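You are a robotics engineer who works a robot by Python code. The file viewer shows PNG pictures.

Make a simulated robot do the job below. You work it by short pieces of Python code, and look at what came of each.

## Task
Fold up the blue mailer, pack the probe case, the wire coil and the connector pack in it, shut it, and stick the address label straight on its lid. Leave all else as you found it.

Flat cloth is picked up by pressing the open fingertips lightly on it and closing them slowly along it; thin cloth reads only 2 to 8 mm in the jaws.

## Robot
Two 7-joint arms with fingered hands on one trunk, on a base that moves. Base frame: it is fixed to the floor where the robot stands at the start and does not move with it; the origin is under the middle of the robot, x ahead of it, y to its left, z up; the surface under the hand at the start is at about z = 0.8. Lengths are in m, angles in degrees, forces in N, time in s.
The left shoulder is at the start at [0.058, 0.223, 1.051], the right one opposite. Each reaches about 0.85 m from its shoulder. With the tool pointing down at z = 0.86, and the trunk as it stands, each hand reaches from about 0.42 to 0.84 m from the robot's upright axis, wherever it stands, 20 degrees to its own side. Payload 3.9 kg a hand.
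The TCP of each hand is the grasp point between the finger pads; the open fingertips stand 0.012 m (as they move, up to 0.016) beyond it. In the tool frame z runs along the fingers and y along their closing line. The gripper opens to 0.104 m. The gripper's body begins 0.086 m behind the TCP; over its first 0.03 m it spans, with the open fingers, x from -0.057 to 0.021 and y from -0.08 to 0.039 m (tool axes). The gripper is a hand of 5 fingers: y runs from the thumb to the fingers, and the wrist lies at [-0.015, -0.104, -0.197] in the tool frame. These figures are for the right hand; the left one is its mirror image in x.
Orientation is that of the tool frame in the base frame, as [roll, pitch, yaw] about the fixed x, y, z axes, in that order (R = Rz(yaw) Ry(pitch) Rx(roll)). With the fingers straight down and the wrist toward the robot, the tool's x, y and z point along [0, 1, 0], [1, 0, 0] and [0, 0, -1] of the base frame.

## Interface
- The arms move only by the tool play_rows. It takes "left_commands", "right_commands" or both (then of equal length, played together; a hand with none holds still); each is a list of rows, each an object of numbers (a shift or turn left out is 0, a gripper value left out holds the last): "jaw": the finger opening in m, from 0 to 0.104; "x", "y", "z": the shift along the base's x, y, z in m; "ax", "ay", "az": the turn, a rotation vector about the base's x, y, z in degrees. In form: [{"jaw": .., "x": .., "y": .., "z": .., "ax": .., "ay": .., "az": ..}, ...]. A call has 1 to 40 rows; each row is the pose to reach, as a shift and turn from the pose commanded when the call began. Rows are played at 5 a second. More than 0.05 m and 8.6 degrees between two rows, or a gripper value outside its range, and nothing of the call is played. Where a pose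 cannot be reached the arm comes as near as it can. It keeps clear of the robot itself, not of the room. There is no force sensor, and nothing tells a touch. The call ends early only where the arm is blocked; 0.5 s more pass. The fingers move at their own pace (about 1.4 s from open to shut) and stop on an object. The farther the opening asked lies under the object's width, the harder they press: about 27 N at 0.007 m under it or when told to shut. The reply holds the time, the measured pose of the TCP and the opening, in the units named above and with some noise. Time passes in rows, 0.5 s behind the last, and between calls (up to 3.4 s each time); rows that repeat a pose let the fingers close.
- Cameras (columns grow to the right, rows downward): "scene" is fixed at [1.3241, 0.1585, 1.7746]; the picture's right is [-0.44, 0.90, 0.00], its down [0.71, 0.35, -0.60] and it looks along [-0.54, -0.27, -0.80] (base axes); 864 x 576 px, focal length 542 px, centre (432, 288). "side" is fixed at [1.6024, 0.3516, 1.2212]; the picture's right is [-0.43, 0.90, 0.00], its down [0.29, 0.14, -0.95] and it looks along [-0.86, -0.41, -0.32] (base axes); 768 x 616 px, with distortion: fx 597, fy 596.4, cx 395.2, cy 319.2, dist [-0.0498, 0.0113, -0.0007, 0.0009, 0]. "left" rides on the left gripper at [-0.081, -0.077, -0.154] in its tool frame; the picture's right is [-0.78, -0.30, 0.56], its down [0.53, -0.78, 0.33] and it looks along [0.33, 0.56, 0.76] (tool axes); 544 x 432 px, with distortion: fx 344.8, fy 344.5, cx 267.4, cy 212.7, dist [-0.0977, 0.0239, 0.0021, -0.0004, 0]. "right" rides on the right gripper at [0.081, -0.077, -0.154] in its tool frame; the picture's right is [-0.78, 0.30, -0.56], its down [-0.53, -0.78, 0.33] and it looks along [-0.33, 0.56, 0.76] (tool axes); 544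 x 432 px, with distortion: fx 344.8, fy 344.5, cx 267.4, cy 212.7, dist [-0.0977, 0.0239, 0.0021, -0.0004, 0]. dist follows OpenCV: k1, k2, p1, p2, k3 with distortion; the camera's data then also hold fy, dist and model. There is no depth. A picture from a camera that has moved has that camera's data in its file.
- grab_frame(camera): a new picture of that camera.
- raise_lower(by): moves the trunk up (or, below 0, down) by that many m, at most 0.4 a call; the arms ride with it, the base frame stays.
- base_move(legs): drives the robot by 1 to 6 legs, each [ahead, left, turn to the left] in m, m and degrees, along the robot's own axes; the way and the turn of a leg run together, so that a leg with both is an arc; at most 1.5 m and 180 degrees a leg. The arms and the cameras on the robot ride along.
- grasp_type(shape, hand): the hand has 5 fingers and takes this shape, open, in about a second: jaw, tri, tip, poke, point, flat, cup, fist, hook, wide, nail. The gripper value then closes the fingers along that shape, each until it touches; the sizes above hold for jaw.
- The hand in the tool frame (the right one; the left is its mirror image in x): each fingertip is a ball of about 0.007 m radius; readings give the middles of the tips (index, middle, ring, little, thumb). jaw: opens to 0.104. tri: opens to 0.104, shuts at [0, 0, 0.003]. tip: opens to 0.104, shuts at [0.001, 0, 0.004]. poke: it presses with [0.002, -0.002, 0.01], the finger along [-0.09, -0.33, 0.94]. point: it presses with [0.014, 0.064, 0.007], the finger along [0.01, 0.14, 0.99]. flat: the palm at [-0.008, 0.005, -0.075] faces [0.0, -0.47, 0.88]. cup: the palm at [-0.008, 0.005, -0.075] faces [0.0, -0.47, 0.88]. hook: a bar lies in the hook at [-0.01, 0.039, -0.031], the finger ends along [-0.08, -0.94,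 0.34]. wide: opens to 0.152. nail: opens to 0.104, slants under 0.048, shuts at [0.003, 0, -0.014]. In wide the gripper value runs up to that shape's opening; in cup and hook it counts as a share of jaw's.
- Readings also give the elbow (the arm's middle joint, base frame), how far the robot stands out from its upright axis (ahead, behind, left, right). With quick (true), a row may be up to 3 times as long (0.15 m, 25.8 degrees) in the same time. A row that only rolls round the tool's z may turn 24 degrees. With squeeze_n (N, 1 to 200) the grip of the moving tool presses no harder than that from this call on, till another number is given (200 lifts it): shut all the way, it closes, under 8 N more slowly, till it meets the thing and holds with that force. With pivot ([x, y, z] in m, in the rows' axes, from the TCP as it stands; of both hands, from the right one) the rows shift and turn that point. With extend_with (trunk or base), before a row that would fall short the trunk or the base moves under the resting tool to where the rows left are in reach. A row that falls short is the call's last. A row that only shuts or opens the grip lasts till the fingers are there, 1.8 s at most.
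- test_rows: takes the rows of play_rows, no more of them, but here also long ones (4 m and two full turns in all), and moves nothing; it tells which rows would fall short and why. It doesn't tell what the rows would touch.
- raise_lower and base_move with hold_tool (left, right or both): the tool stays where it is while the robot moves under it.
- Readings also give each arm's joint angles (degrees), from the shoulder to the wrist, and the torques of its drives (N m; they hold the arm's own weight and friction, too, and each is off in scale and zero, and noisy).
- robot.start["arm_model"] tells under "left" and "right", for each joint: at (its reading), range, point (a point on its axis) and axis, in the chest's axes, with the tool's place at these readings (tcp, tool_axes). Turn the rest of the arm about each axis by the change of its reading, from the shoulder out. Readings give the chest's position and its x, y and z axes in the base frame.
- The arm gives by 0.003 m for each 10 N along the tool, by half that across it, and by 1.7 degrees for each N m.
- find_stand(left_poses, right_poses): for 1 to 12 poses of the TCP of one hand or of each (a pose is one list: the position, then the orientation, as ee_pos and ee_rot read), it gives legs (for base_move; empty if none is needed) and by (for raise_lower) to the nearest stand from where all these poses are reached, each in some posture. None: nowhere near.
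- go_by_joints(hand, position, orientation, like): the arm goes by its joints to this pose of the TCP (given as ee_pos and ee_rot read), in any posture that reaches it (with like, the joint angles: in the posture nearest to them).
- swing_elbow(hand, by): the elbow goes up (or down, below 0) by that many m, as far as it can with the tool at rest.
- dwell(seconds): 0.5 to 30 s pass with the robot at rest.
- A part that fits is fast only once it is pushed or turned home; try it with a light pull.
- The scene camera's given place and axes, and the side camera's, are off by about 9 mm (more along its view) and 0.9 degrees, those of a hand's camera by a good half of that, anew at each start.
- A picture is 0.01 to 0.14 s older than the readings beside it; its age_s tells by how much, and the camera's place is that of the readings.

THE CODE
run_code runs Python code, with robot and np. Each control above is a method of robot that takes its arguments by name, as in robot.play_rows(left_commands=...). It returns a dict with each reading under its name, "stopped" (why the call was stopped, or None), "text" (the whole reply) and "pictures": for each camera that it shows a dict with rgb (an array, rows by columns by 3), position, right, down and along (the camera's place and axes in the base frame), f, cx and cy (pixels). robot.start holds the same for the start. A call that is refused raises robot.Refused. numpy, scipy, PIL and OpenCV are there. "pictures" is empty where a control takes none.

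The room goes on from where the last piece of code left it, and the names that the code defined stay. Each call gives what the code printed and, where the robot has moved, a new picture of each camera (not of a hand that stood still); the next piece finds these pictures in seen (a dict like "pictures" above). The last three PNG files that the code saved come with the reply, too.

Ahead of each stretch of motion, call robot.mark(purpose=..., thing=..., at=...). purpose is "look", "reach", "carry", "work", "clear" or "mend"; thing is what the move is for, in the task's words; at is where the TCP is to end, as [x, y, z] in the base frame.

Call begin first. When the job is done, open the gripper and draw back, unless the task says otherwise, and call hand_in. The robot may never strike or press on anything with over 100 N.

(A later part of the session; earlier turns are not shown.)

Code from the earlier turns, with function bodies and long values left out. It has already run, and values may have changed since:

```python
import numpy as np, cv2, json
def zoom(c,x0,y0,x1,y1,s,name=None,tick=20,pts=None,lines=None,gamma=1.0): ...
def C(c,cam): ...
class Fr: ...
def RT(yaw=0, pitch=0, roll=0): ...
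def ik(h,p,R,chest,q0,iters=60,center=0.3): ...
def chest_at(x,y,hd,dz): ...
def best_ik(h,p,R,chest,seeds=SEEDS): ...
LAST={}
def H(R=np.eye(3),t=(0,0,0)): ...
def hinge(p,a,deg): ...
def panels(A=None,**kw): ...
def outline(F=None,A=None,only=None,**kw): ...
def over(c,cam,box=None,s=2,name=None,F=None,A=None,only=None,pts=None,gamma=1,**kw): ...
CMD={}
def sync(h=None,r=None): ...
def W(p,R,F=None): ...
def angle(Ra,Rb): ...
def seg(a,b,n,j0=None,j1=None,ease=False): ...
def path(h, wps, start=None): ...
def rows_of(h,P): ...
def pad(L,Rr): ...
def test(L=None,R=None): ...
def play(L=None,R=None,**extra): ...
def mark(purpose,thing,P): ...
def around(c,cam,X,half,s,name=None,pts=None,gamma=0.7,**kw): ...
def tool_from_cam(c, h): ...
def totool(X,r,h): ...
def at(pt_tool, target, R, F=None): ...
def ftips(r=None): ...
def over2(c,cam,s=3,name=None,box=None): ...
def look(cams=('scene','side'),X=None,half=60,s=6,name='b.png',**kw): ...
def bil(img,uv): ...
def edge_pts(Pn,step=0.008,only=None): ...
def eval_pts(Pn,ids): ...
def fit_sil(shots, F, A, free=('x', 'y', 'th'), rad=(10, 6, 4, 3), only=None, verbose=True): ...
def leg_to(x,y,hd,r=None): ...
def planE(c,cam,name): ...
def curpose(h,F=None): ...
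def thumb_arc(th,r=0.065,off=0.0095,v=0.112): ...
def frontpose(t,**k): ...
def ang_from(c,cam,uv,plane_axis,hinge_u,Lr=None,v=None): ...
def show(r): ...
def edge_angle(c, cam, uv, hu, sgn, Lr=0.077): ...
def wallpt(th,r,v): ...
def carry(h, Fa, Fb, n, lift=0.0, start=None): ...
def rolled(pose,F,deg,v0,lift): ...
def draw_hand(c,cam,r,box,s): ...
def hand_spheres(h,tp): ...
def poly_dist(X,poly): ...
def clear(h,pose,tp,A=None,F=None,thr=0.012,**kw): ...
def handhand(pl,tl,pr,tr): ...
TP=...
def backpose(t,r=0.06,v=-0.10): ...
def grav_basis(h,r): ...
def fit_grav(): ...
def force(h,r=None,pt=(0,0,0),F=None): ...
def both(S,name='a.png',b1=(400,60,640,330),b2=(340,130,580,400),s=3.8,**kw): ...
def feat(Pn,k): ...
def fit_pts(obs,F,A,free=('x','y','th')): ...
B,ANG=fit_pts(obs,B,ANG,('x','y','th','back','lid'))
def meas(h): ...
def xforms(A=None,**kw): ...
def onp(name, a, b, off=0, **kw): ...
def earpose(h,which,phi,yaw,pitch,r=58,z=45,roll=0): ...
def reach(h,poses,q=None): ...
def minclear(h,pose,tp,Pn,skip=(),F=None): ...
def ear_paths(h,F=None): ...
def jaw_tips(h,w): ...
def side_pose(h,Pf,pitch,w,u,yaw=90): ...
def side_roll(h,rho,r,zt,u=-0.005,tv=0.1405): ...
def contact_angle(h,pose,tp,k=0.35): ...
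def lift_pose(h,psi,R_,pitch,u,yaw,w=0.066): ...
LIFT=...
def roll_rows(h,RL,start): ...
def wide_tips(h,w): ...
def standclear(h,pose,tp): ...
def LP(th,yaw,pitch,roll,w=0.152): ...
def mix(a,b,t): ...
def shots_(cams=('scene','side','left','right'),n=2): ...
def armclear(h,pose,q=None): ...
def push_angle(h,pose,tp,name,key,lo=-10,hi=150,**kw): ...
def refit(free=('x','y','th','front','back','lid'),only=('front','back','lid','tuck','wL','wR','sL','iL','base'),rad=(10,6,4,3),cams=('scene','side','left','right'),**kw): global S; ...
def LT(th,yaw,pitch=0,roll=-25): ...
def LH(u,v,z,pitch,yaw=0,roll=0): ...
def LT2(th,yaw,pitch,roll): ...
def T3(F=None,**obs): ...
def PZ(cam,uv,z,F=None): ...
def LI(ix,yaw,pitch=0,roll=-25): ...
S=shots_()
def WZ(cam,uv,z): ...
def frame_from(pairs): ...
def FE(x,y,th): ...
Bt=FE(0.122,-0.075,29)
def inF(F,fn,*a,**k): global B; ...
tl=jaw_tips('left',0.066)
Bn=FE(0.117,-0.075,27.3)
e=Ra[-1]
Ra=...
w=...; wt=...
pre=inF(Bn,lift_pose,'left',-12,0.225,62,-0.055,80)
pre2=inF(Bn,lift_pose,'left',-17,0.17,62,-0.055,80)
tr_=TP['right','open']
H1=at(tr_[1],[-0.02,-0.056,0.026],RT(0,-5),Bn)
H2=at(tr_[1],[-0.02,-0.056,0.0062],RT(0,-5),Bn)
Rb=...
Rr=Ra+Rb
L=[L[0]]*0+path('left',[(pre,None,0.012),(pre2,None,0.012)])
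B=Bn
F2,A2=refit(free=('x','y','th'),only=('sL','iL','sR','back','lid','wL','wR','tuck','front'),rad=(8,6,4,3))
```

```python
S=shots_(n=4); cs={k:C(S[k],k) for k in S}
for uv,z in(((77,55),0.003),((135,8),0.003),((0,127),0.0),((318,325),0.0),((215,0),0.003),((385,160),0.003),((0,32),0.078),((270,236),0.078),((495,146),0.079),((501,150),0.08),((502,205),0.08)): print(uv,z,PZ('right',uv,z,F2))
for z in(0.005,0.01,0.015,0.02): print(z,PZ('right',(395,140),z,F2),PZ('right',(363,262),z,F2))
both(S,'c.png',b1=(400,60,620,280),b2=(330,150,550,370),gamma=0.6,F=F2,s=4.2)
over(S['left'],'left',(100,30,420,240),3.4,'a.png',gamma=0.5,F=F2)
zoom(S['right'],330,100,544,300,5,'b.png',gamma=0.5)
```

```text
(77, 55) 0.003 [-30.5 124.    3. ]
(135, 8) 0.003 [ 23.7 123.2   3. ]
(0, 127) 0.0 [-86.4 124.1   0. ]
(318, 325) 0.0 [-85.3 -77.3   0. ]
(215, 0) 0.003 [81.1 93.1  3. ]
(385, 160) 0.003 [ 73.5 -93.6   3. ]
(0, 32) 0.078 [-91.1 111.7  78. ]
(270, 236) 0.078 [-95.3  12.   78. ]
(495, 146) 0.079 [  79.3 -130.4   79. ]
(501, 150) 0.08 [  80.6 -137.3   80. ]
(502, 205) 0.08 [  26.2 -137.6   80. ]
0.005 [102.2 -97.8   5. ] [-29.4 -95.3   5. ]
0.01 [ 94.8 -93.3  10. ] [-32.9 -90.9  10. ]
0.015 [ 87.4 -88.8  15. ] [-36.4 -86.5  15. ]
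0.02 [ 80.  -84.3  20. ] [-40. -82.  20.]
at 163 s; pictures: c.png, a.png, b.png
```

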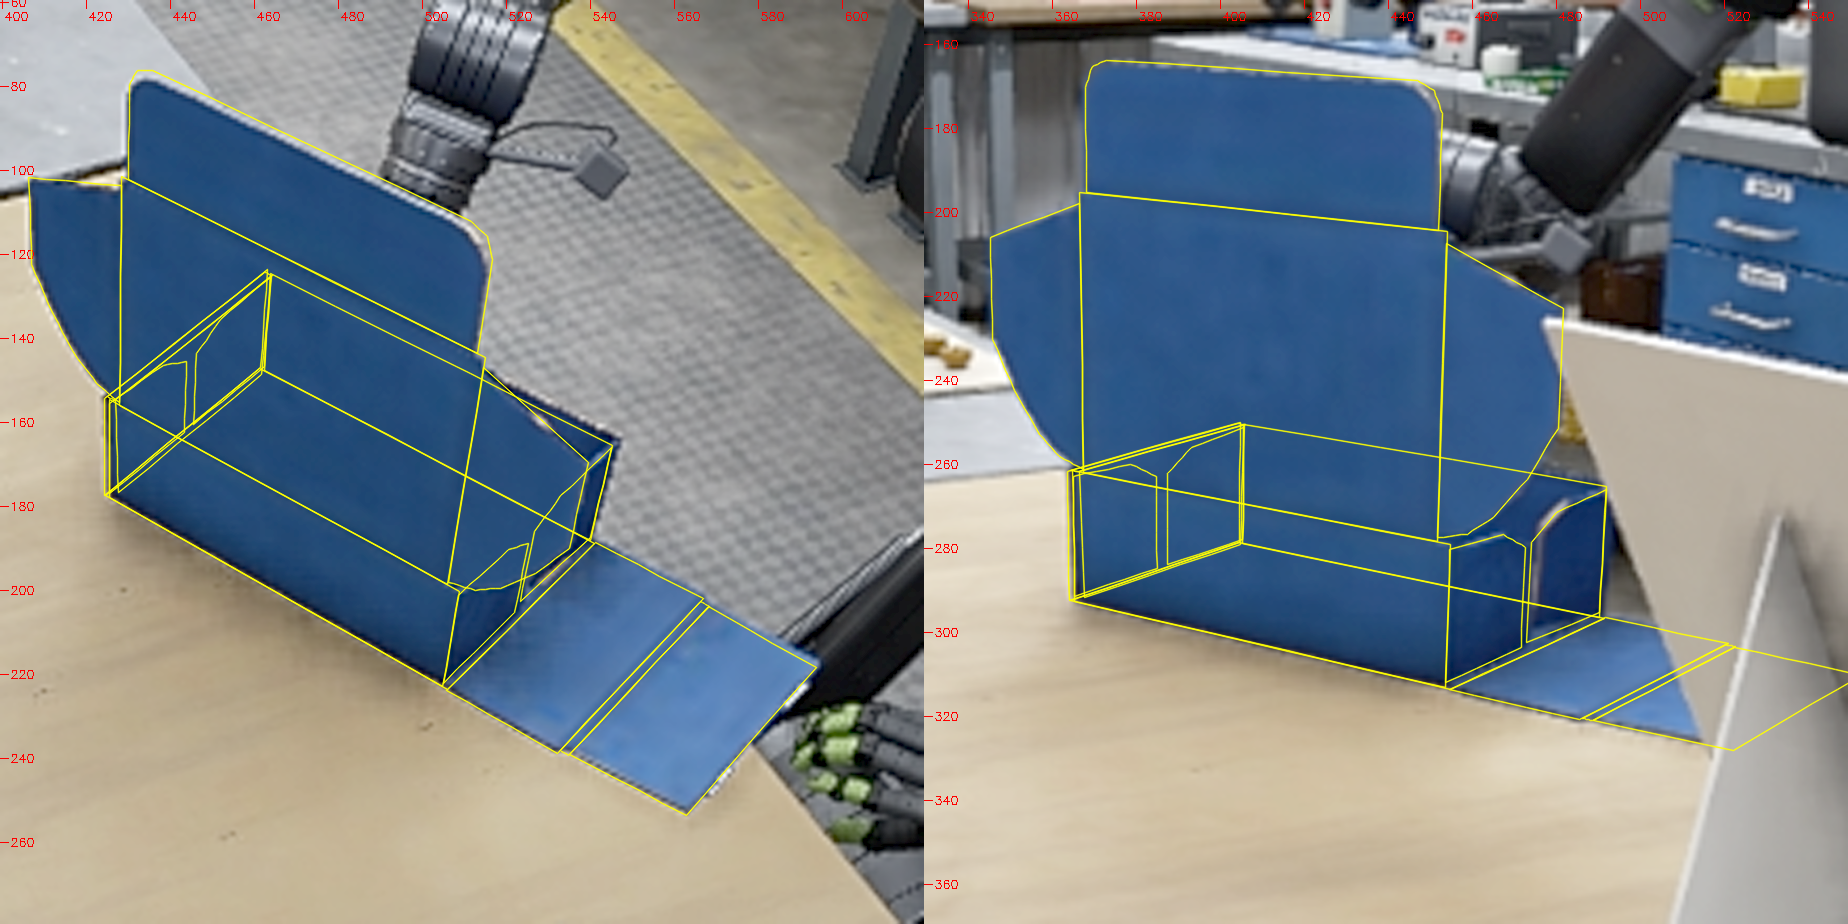

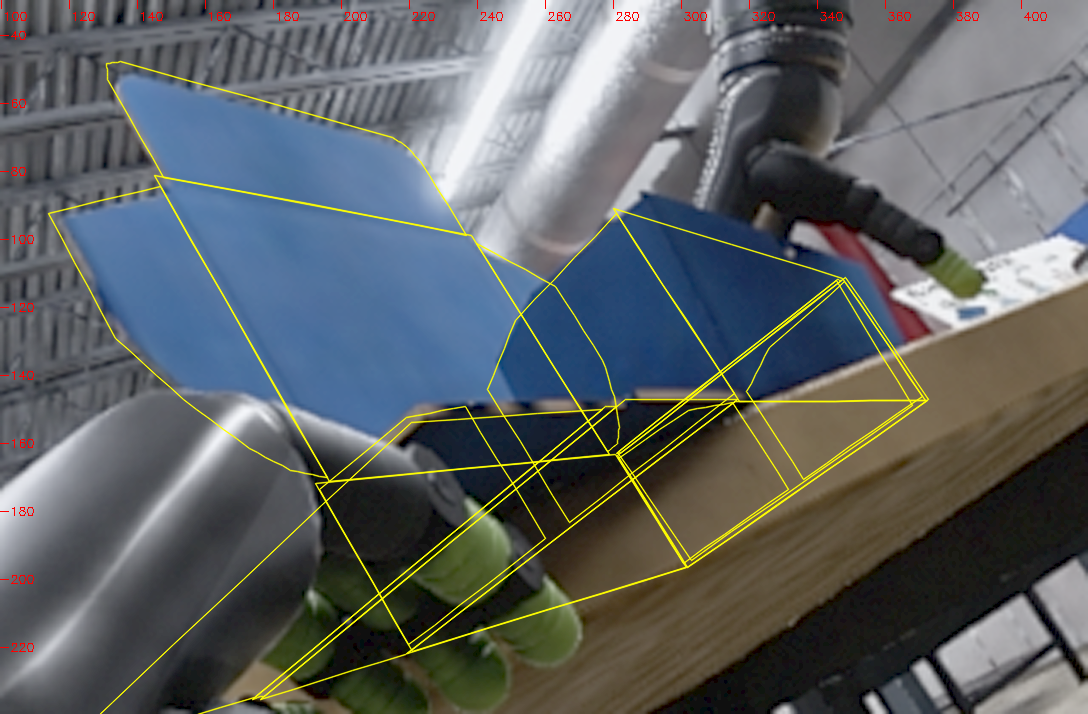

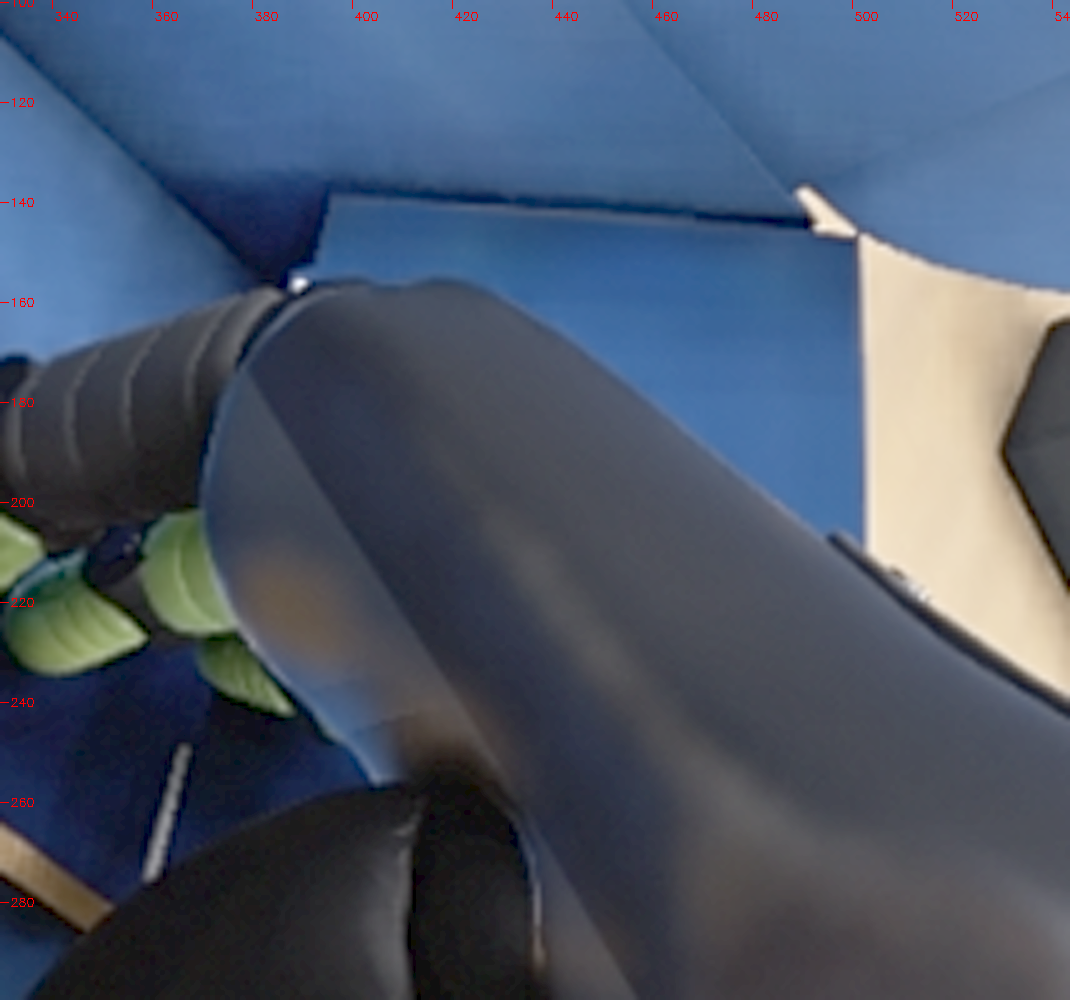

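```python
o=F2.w([-0.003,0,0]); B=Fr(o[0],o[1],F2.th+0.2); ANG.update(rR=147,sR=88,front=89,efL=90,ebL=90)
tl=jaw_tips('left',0.066)
Lp=path('left',[(lift_pose('left',*x),None,0.018) for x in LIFT])
ROLL2=[(60,54,0.060),(75,54,0.062),(90,54,0.064),(104,53,0.064)]
roll_rows.w=0.066
Lq=roll_rows('left',ROLL2,Lp[-1][:2])
for x in LIFT[:4]: p=lift_pose('left',*x); print(x,clear('left',p,tl,sL=180,thr=0.03))
for x in ROLL2:
    p,w,pt=side_roll('left',*x); print(x,round(w,3),round(pt),clear('left',p,jaw_tips('left',w),sL=90,rL=x[0]),handhand(p,jaw_tips('left',w),meas('right'),TP['right','open']))
print(len(Lp),len(Lq),[(i,q[2]) for i,q in enumerate(Lq) if q[2] is not None]); test(Lp+Lq);
```

```text
(-22, 0.128, 62, -0.055, 80) table:litT:13
(-8, 0.122, 62, -0.055, 80) table:litT:14
(8, 0.122, 62, -0.052, 80) table:ringT:24
(24, 0.124, 63, -0.046, 82) 
(60, 54, 0.06) 0.065 47 efL:thT:4 sL:thT:0 rimL:thT:11 iL:midT:0 LixT-Rpalm:99
(75, 54, 0.062) 0.061 35 efL:thT:4 sL:thT:0 rimL:th:9 iL:ixT:0 LixT-Rpalm:89
(90, 54, 0.064) 0.057 23 efL:thT:3 sL:thT:-0 rimL:th:6 iL:ixT:0 Lix-Rpalm:82
(104, 53, 0.064) 0.053 12 efL:thT:3 sL:thT:-0 rimL:th:5 iL:ixT:-0 Lmid-Rix:77
23 10 [(3, np.float64(0.0612)), (5, np.float64(0.0574)), (8, np.float64(0.0534))]
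test 33 rows: every row is in reach
left fingertips at the last pose, as now bent (base frame): [[0.297, -0.117, 0.879], [0.314, -0.12, 0.879], [0.329, -0.124, 0.883], [0.345, -0.123, 0.893], [0.32, -0.04, 0.863]]
at 165 s; pictures: scene, side
```

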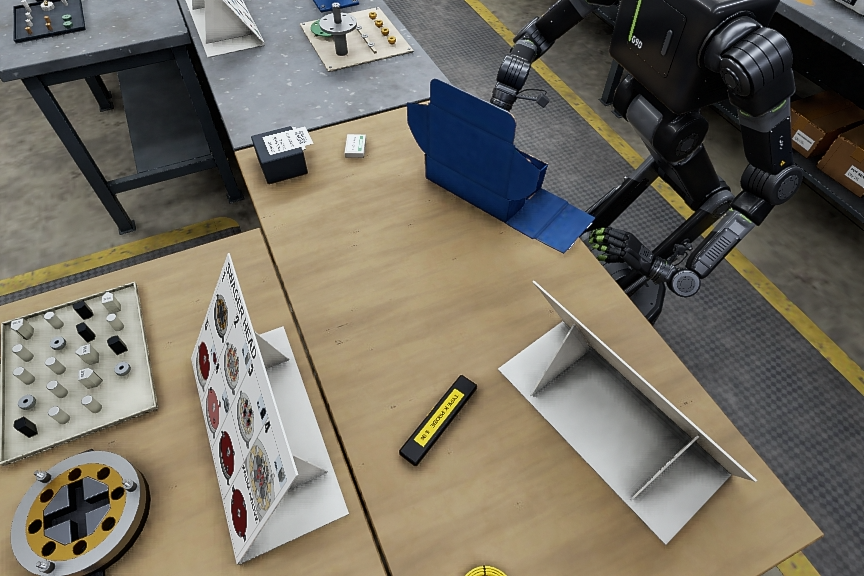

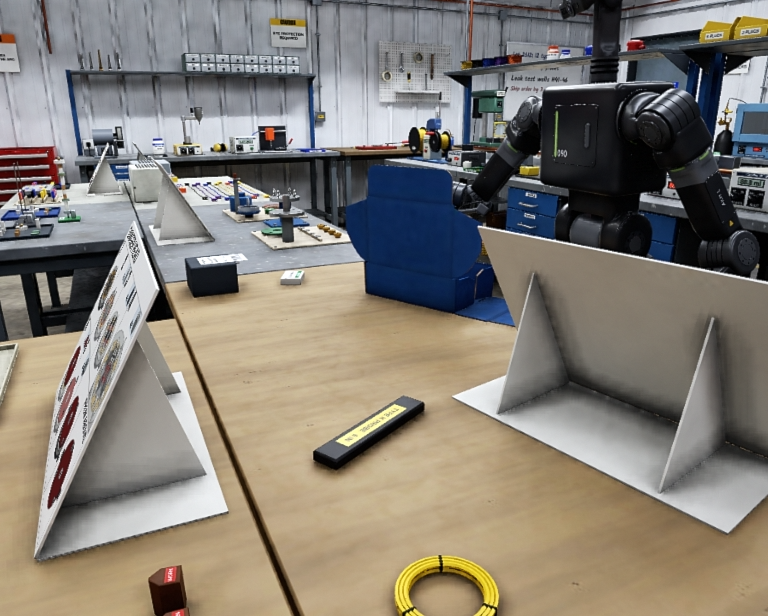

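```python
roll_rows.w=0.066
Lq=roll_rows('left',ROLL2[:3],Lp[-1][:2]); L=Lp+Lq
p=CMD['right']; p1=(p[0]+[0,0,-0.0015],p[1]); p2=(p1[0]+B.R@np.array([0.006,0,-0.001]),p[1])
Rr=[(p1[0],p1[1],None)]*(len(L)-2)+[(p2[0],p2[1],0.058)]*6
mark('work','blue mailer: raise the left side wall over the ears',L)
r=play(L,Rr,squeeze_n=9)
ftips(); print(LAST['right_fingertips']); print(force('right'),force('left'))
ANG.update(sL=90,rL=90,front=90)
F2,A2=refit(free=('x','y','th'),only=('sL','sR','back','lid','wL','wR','tuck','front'),rad=(8,6,4,3))
over(S['right'],'right',None,2,'b.png',gamma=0.5,F=F2)
over(S['left'],'left',None,2,'a.png',gamma=0.5,F=F2)
```

```text
t 172.6 stopped None
  left B [-15.1 110.4  82.9] rot [156.9, 0.1, -12.4] w 0.0574 wide q [13.2, 34.0, -34.0, 124.0, 51.8, -50.6, -17.3] tq [6.42, 3.63, 4.4, 4.51, 0.32, 0.46, -0.17]
  right B [-69.9 -34.6  17.4] rot [-175.9, 0.2, 79.2] w 0.0575 jaw q [20.6, 35.4, -40.7, 120.0, 27.8, -75.2, 20.9] tq [4.56, 5.76, 1.97, 2.65, 0.15, -0.99, -0.01]
    left off cmd (B, mm) [1.1 2.6 1.1] deg 0.4
    right off cmd (B, mm) [3.8 2.  3.7] deg 1.0
  left tips B: ix [-21.6  75.5  93.2] mid [-3.8 75.1 92.6] th [-15.2 142.9  65.7] tool ix/th [-0.0064, 0.0361, 0.0042] [-0.0002, -0.0367, 0.003]
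  right tips B: ix [-35.4 -27.9  11.1] mid [-32.1 -44.1  10.8] th [-106.8  -35.1   16.7] tool ix/th [0.0059, 0.0351, 0.0038] [0.0004, -0.0367, 0.0033]
[[0.0059, 0.0351, 0.0038], [-0.0104, 0.038, 0.0039], [-0.0282, 0.036, -0.0003], [-0.0424, 0.0388, -0.012], [0.0004, -0.0367, 0.0033]]
(array([-4.4, -0.6, -9.7]), 1.9) (array([-0.7, -0.5, -2.3]), 0.8)
fit {'x': np.float64(0.3095), 'y': np.float64(-0.191), 'th': np.float64(-13.5401)} n 258 med 0.56
E [ 0.1292 -0.0815] 24.8 shift in B [ 6.1 -1.5] -1.4
at 173 s; pictures: scene, right, left, side, b.png, a.png
```

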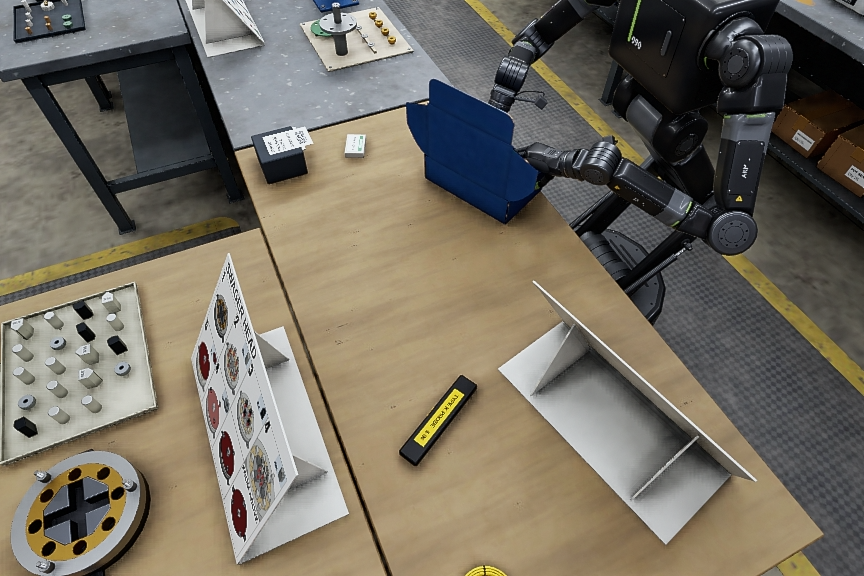

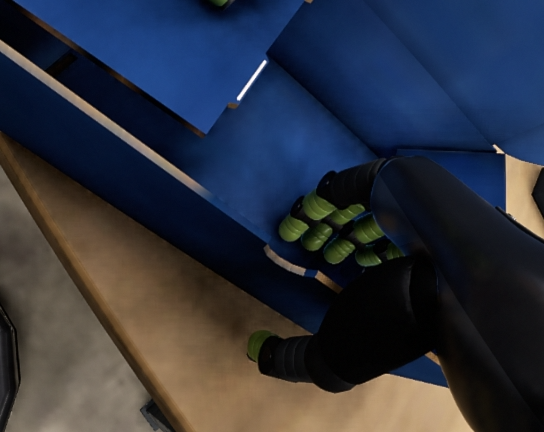

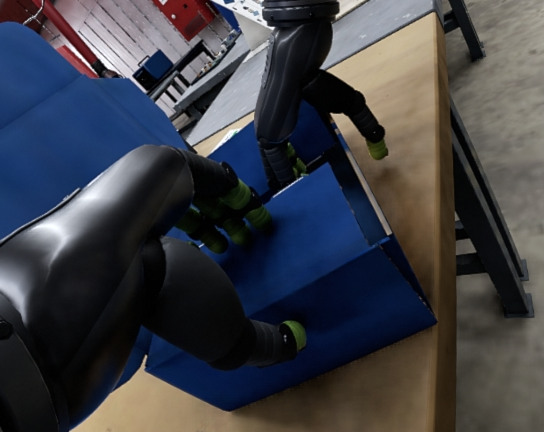

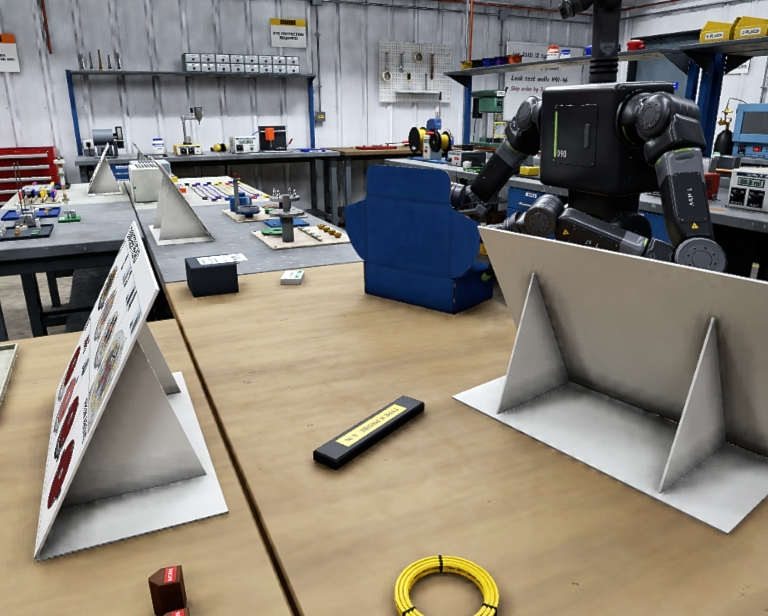

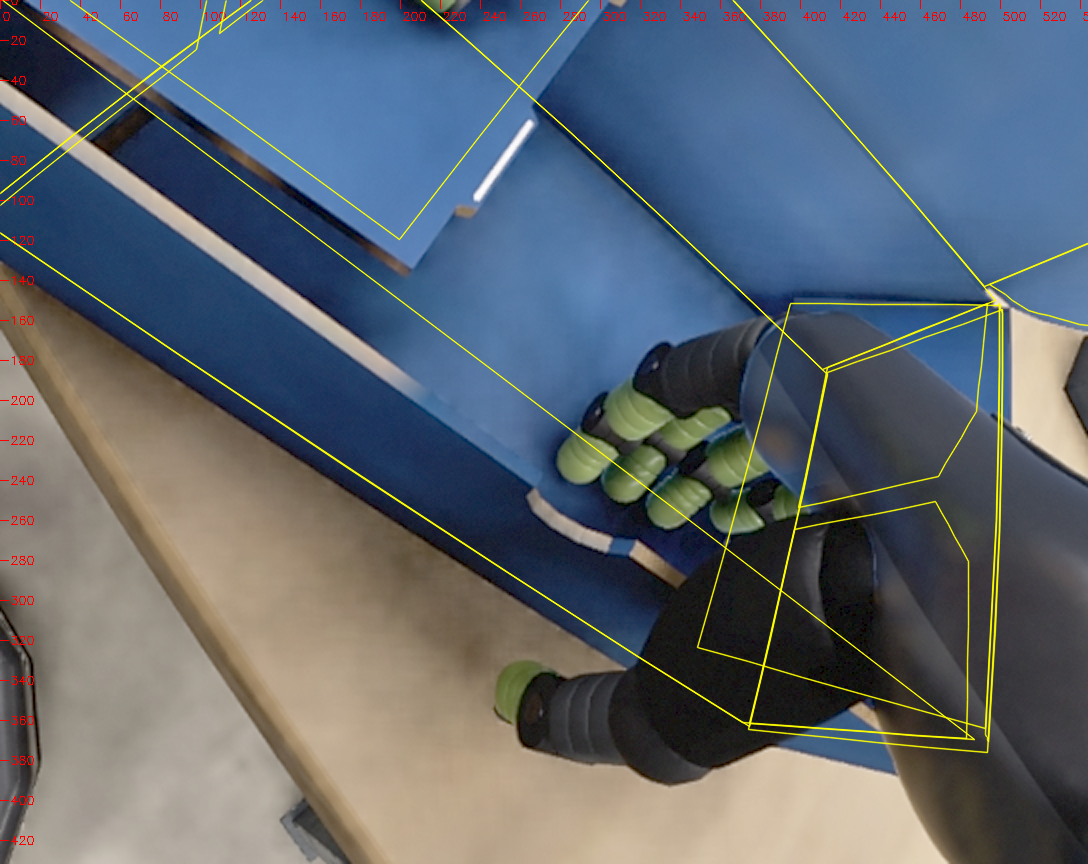

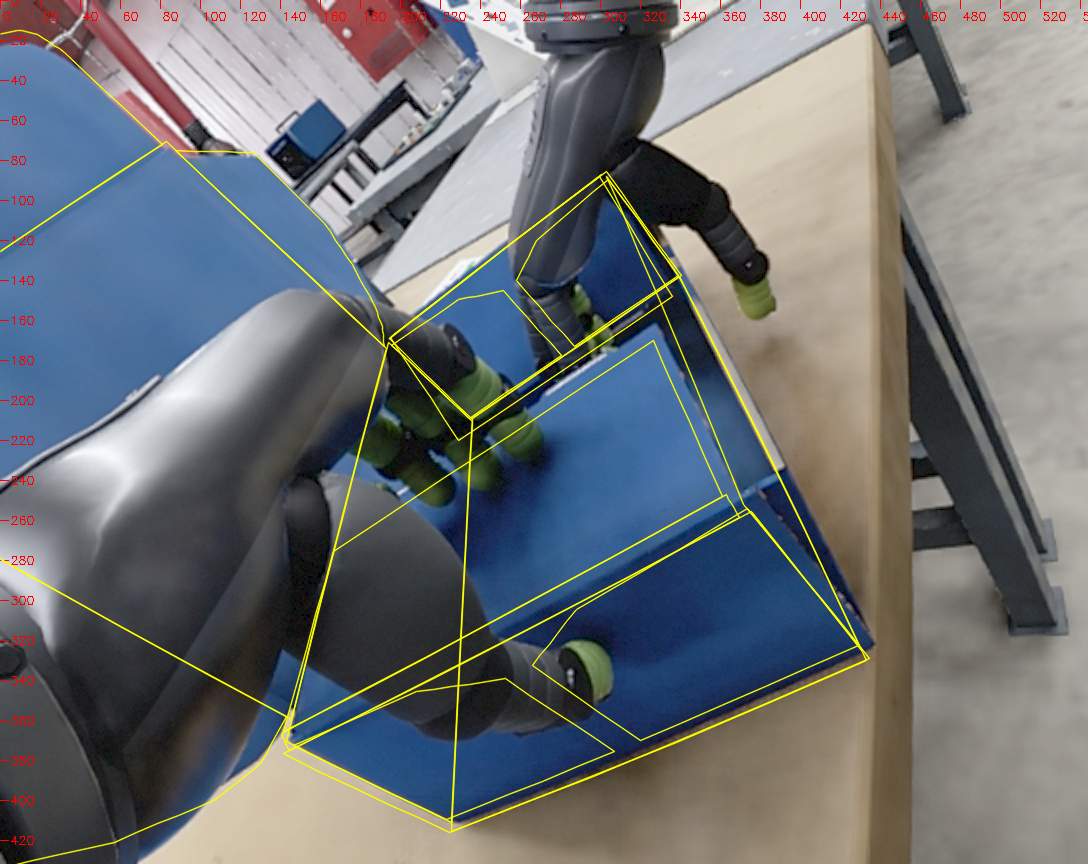

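```python
o=F2.w([-0.002,-0.001,0]); B=Fr(o[0],o[1],F2.th+0.3)
p=CMD['right']; q=(p[0]+B.R@np.array([0.009,0,0]),p[1])
Rr=seg(p,q,2); Rr[0]=(Rr[0][0],Rr[0][1],0.04); Rr+=[Rr[-1]]*2
mark('work','blue mailer: push the front wall upright',Rr)
r=play(None,Rr)
ftips(); print(LAST['right_fingertips']); print(force('right'),force('left'))
F2,A2=refit(free=('x','y','th'),only=('sL','sR','back','lid','wL','wR','tuck','front'),rad=(8,6,4,3))
over(S['right'],'right',None,2,'b.png',gamma=0.5,F=F2)
over(S['left'],'left',None,2,'a.png',gamma=0.5,F=F2)
```

```text
t 173.9 stopped None
  left B [-21.5 112.5  83. ] rot [156.9, 0.1, -12.4] w 0.0574 wide q [13.3, 34.1, -34.0, 124.0, 51.9, -50.6, -17.3] tq [6.81, 3.84, 4.93, 4.47, 0.21, 0.58, -0.24]
  right B [-65.6 -34.1  17.4] rot [-175.5, 0.1, 79.2] w 0.0402 jaw q [22.0, 34.3, -41.0, 118.3, 28.3, -75.7, 20.5] tq [5.92, 5.53, 3.53, 3.42, -0.42, -0.2, -0.01]
    right off cmd (B, mm) [2.6 1.4 3.7] deg 0.6
  left tips B: ix [-27.3  77.5  93.3] mid [-9.5 77.4 92.7] th [-22.2 145.1  65.8] tool ix/th [-0.0064, 0.0361, 0.0042] [-0.0002, -0.0367, 0.003]
  right tips B: ix [-38.3 -26.9  11. ] mid [-40.3 -44.3  12.7] th [-92.  -34.7  17.2] tool ix/th [0.0061, 0.028, 0.0042] [0.0005, -0.0263, 0.0023]
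[[0.0061, 0.028, 0.0042], [-0.0112, 0.0251, 0.0028], [-0.0286, 0.0236, -0.0006], [-0.0426, 0.0254, -0.0118], [0.0005, -0.0263, 0.0023]]
(array([-1. , -1.6, -7.7]), 1.5) (array([ 0.2, -0.3, -1.7]), 0.7)
fit {'x': np.float64(0.3093), 'y': np.float64(-0.1912), 'th': np.float64(-13.5197)} n 243 med 0.64
E [ 0.1292 -0.0817] 24.8 shift in B [1.9 0.7] -0.3
at 174 s; pictures: scene, right, side, b.png, a.png
```

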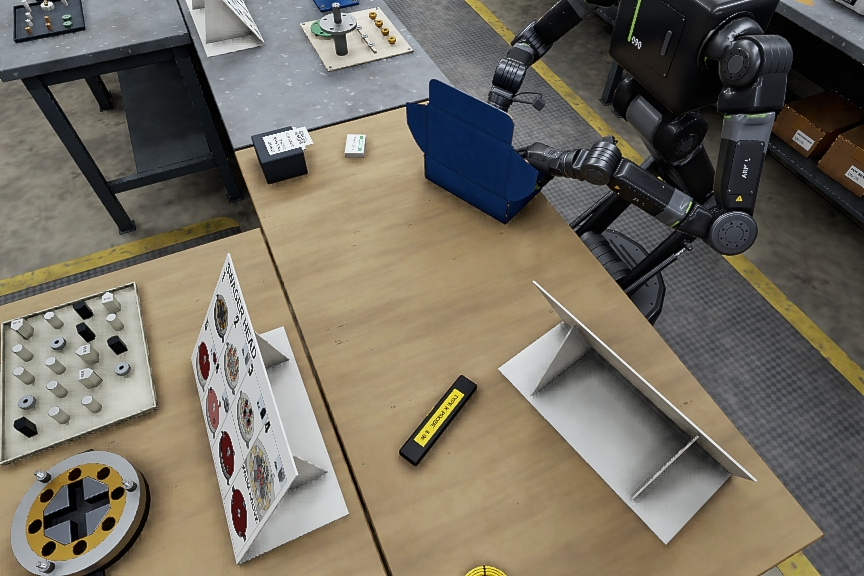

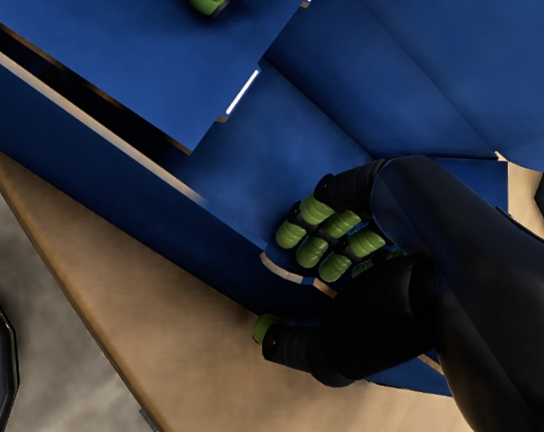

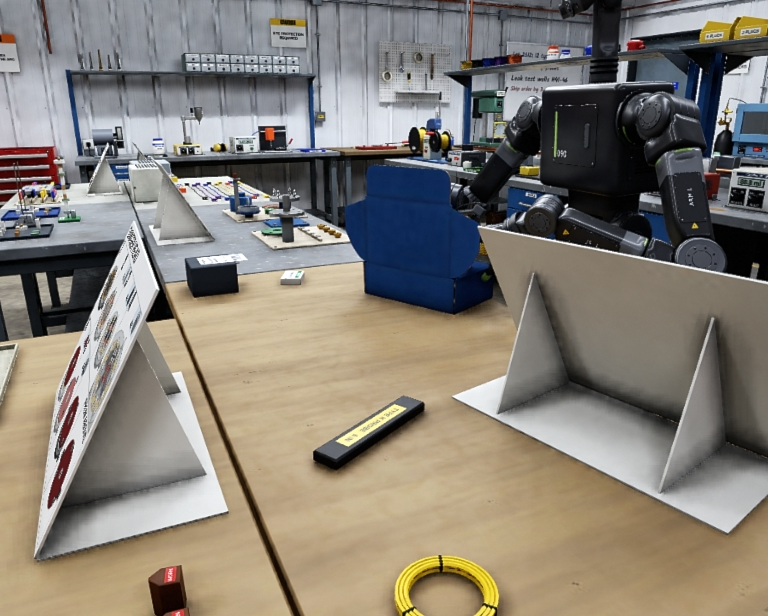

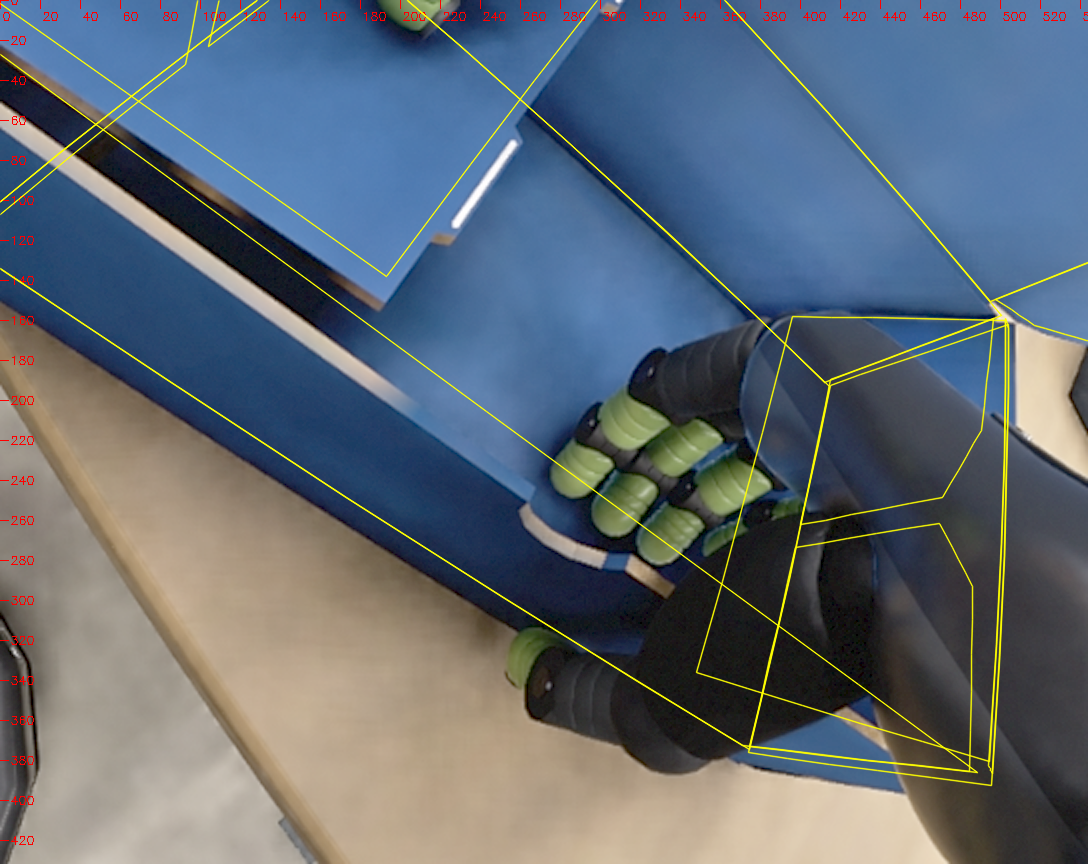

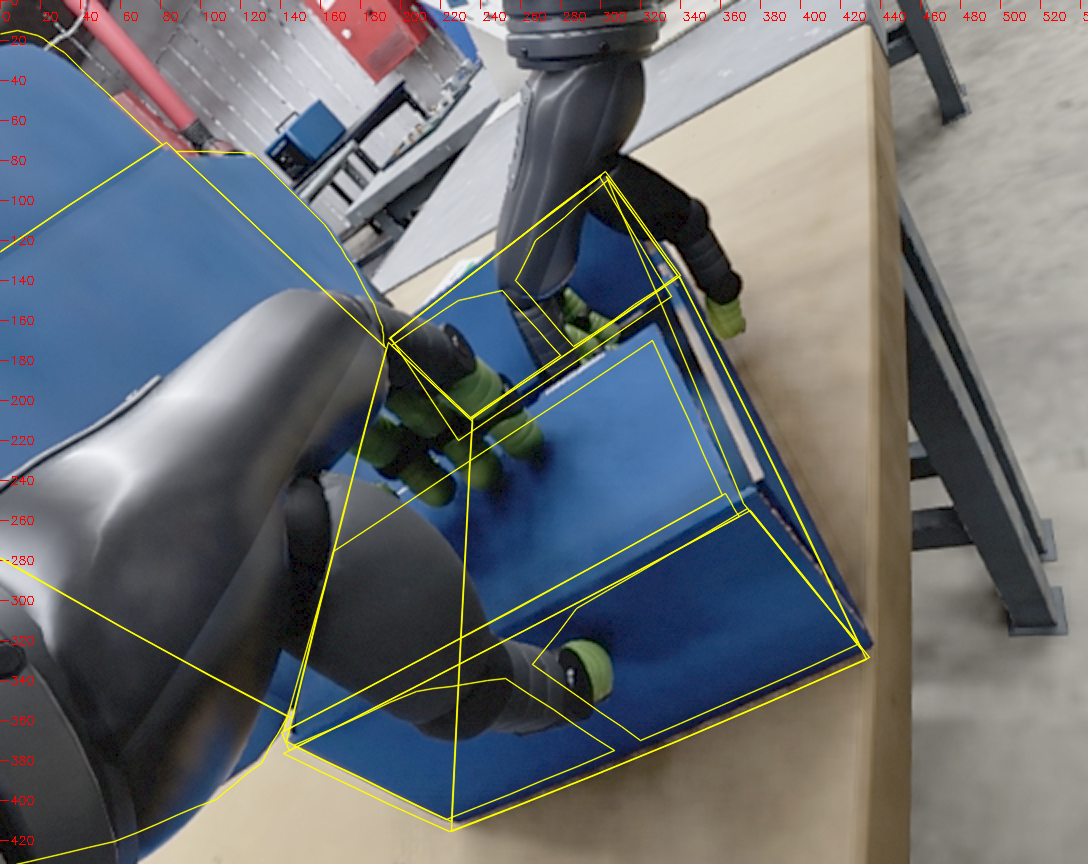

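```python
o=F2.w([-0.0015,-0.003,0]); B=Fr(o[0],o[1],F2.th); ANG.update(front=88)
RL2=[(104,53,0.064),(118,54,0.058),(132,56,0.050),(146,58,0.041),(158,60,0.033),(168,61,0.026),(180,61,0.021)]
for x in RL2:
    p,w,pt=side_roll('left',*x,u=-0.004); print(x,round(w,4),round(pt,1),np.round(B.l(p[0])*1000,1),clear('left',p,jaw_tips('left',w),rL=x[0],thr=0.008),handhand(p,jaw_tips('left',w),meas('right'),jaw_tips('right',0.04)))
def roll2(h,RL,st,off=(0,0,0)):
    out=[]
    for x in RL:
        p,w,_=side_roll(h,*x,u=-0.004); p=(p[0]+B.R@np.array(off),p[1]); q=path(h,[(p,None,0.0065,6)],start=st); st=p
        q[0]=(q[0][0],q[0][1],round(w,4)); out+=q
    return out
offL=(-0.001,-0.002,0)
L=roll2('left',RL2[:4],CMD['left'],offL)
mark('work','blue mailer: roll the left side wall over the ears',L)
r=play(L,None)
ftips(); print(force('right'),force('left'))
```

```text
(104, 53, 0.064) 0.0534 12.2 [-15.2 107.   74.9] efL:thT:3 sL:thT:-0 rimL:th:5 iL:ixT:-0 Lmid-Rpalm:69
(118, 54, 0.058) 0.0509 5.8 [-15.2 107.2  64.9] efL:thT:3 sL:thT:-0 rimL:th:5 iL:ixT:-0 Lmid-Rix:65
(132, 56, 0.05) 0.0466 0.6 [-15.2 108.8  53.9] efL:thT:3 sL:thT:-0 rimL:th:4 iL:ixT:-0 Lmid-Rix:64
(146, 58, 0.041) 0.0392 -3.5 [-15.2 112.3  42.9] efL:thT:3 sL:thT:-0 rimL:th:2 iL:ixT:-0 Lmid-Rix:66
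(158, 60, 0.033) 0.0305 -6.4 [-15.1 116.5  34. ] efL:thT:3 sL:thT:-1 rimL:th:1 iL:ixT:-0 Lmid-Rix:70
(168, 61, 0.026) 0.0212 -6.5 [-15.1 121.1  27.6] efL:thT:3 sL:thT:-1 rimL:th:2 iL:ixT:0 Lmid-Rix:77
(180, 61, 0.021) 0.0087 -7.1 [-15.  127.3  23.3] base:ixT:8 efL:thT:3 ebL:ringT:4 sL:thT:-1 rimL:th:4 iL:ixT:0 Lmid-Rix:85
t 176.0 stopped None
  left B [-13.  113.5  44. ] rot [-176.3, 0.3, -13.4] w 0.0388 wide q [30.7, 26.3, -46.4, 114.6, 44.4, -78.1, -5.9] tq [10.31, -0.08, 4.76, 2.41, -0.16, 0.86, -0.23]
  right B [-66.3 -32.9  15.6] rot [-175.3, 0.2, 79.0] w 0.0386 jaw q [22.0, 34.2, -41.0, 118.1, 28.2, -75.8, 20.5] tq [5.8, 4.31, 2.9, 4.27, 0.29, 0.13, 0.01]
    left off cmd (B, mm) [3.1 3.2 1.1] deg 0.4
  left tips B: ix [-18.7  90.1  40.1] mid [-1.5 87.7 39.1] th [-14.2 139.6  43.4] tool ix/th [-0.0057, 0.0236, 0.0024] [-0.0011, -0.026, 0.0023]
  right tips B: ix [-41.4 -25.5  11.3] mid [-42.1 -43.3  11.5] th [-93.2 -34.   15.7] tool ix/th [0.0063, 0.0255, 0.0022] [0.0001, -0.0269, 0.0021]
(array([-1.2,  1.3, -6.8]), 0.9) (array([ 1.1, -4.2, -6.6]), 1.3)
at 176 s; pictures: scene, left, side
```

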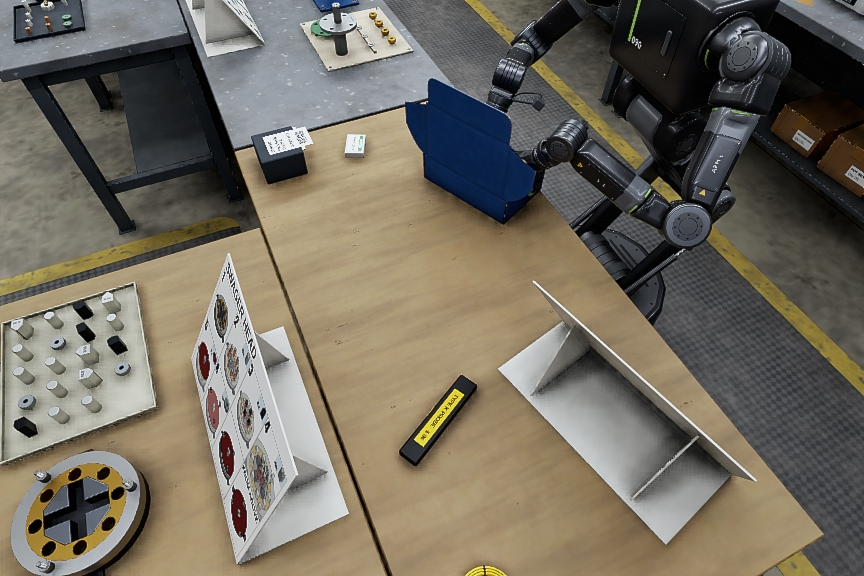

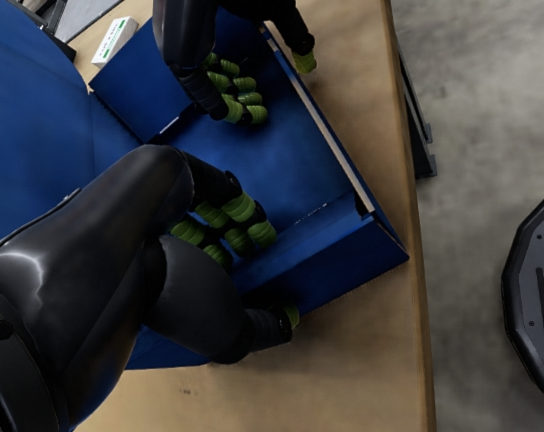

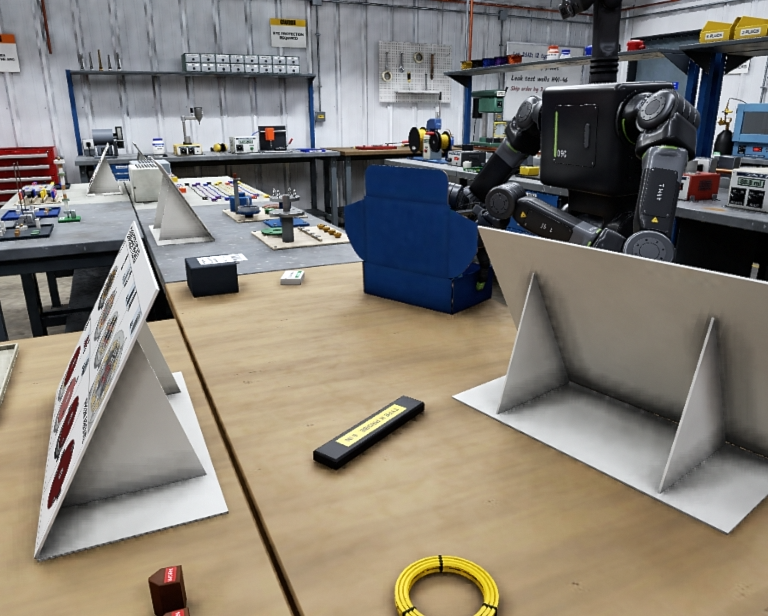

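```python
offL=(-0.002,-0.003,0)
L=roll2('left',RL2[4:],CMD['left'],offL)
k=max(i for i,q in enumerate(L) if q[2] is not None); L[k]=(L[k][0],L[k][1],0.0); L+=[(L[-1][0],L[-1][1],None)]*5
mark('work','blue mailer: press the left side wall home in its slots',L)
r=play(L,None,squeeze_n=200)
ftips(); print(LAST['left_fingertips']); print(force('right'),force('left'))
S=shots_(n=4); cs={k:C(S[k],k) for k in S}
zoom(S['right'],0,0,200,160,5.5,'a.png',gamma=0.45)
zoom(S['left'],250,110,430,290,6,'b.png',gamma=0.5,tick=10)
```

```text
t 178.3 stopped None
  left B [-13.7 120.5  34.2] rot [-174.3, -0.2, -13.2] w 0.0263 wide q [30.5, 26.7, -47.3, 114.0, 43.5, -78.6, -5.7] tq [-1.71, 8.65, -1.94, -4.35, -0.17, -3.26, -0.31]
  right B [-66.7 -33.2  15.5] rot [-175.4, 0.2, 79.0] w 0.0388 jaw q [22.1, 34.1, -41.1, 118.0, 28.2, -75.8, 20.5] tq [6.05, 4.21, 2.79, 4.3, 0.22, 0.08, 0.01]
    left off cmd (B, mm) [ 3.3 -3.8 10.9] deg 1.5
  left tips B: ix [-21.  101.8  29.2] mid [-1.8 99.9 30.5] th [-13.6 135.3  34.6] tool ix/th [-0.0074, 0.0191, 0.0031] [0.0002, -0.0147, 0.0011]
  right tips B: ix [-41.8 -25.8  11.2] mid [-42.5 -43.6  11.4] th [-93.7 -34.3  15.6] tool ix/th [0.0063, 0.0255, 0.0022] [0.0001, -0.0269, 0.0021]
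[[-0.0074, 0.0191, 0.0031], [0.0118, 0.021, 0.0017], [0.0267, 0.0194, 0.0], [0.0432, 0.0181, -0.0124], [0.0002, -0.0147, 0.0011]]
(array([-1.4,  1.1, -6.7]), 1.0) (array([ -2.1,   6.1, -30.3]), 1.4)
at 178 s; pictures: scene, left, side, a.png, b.png
```

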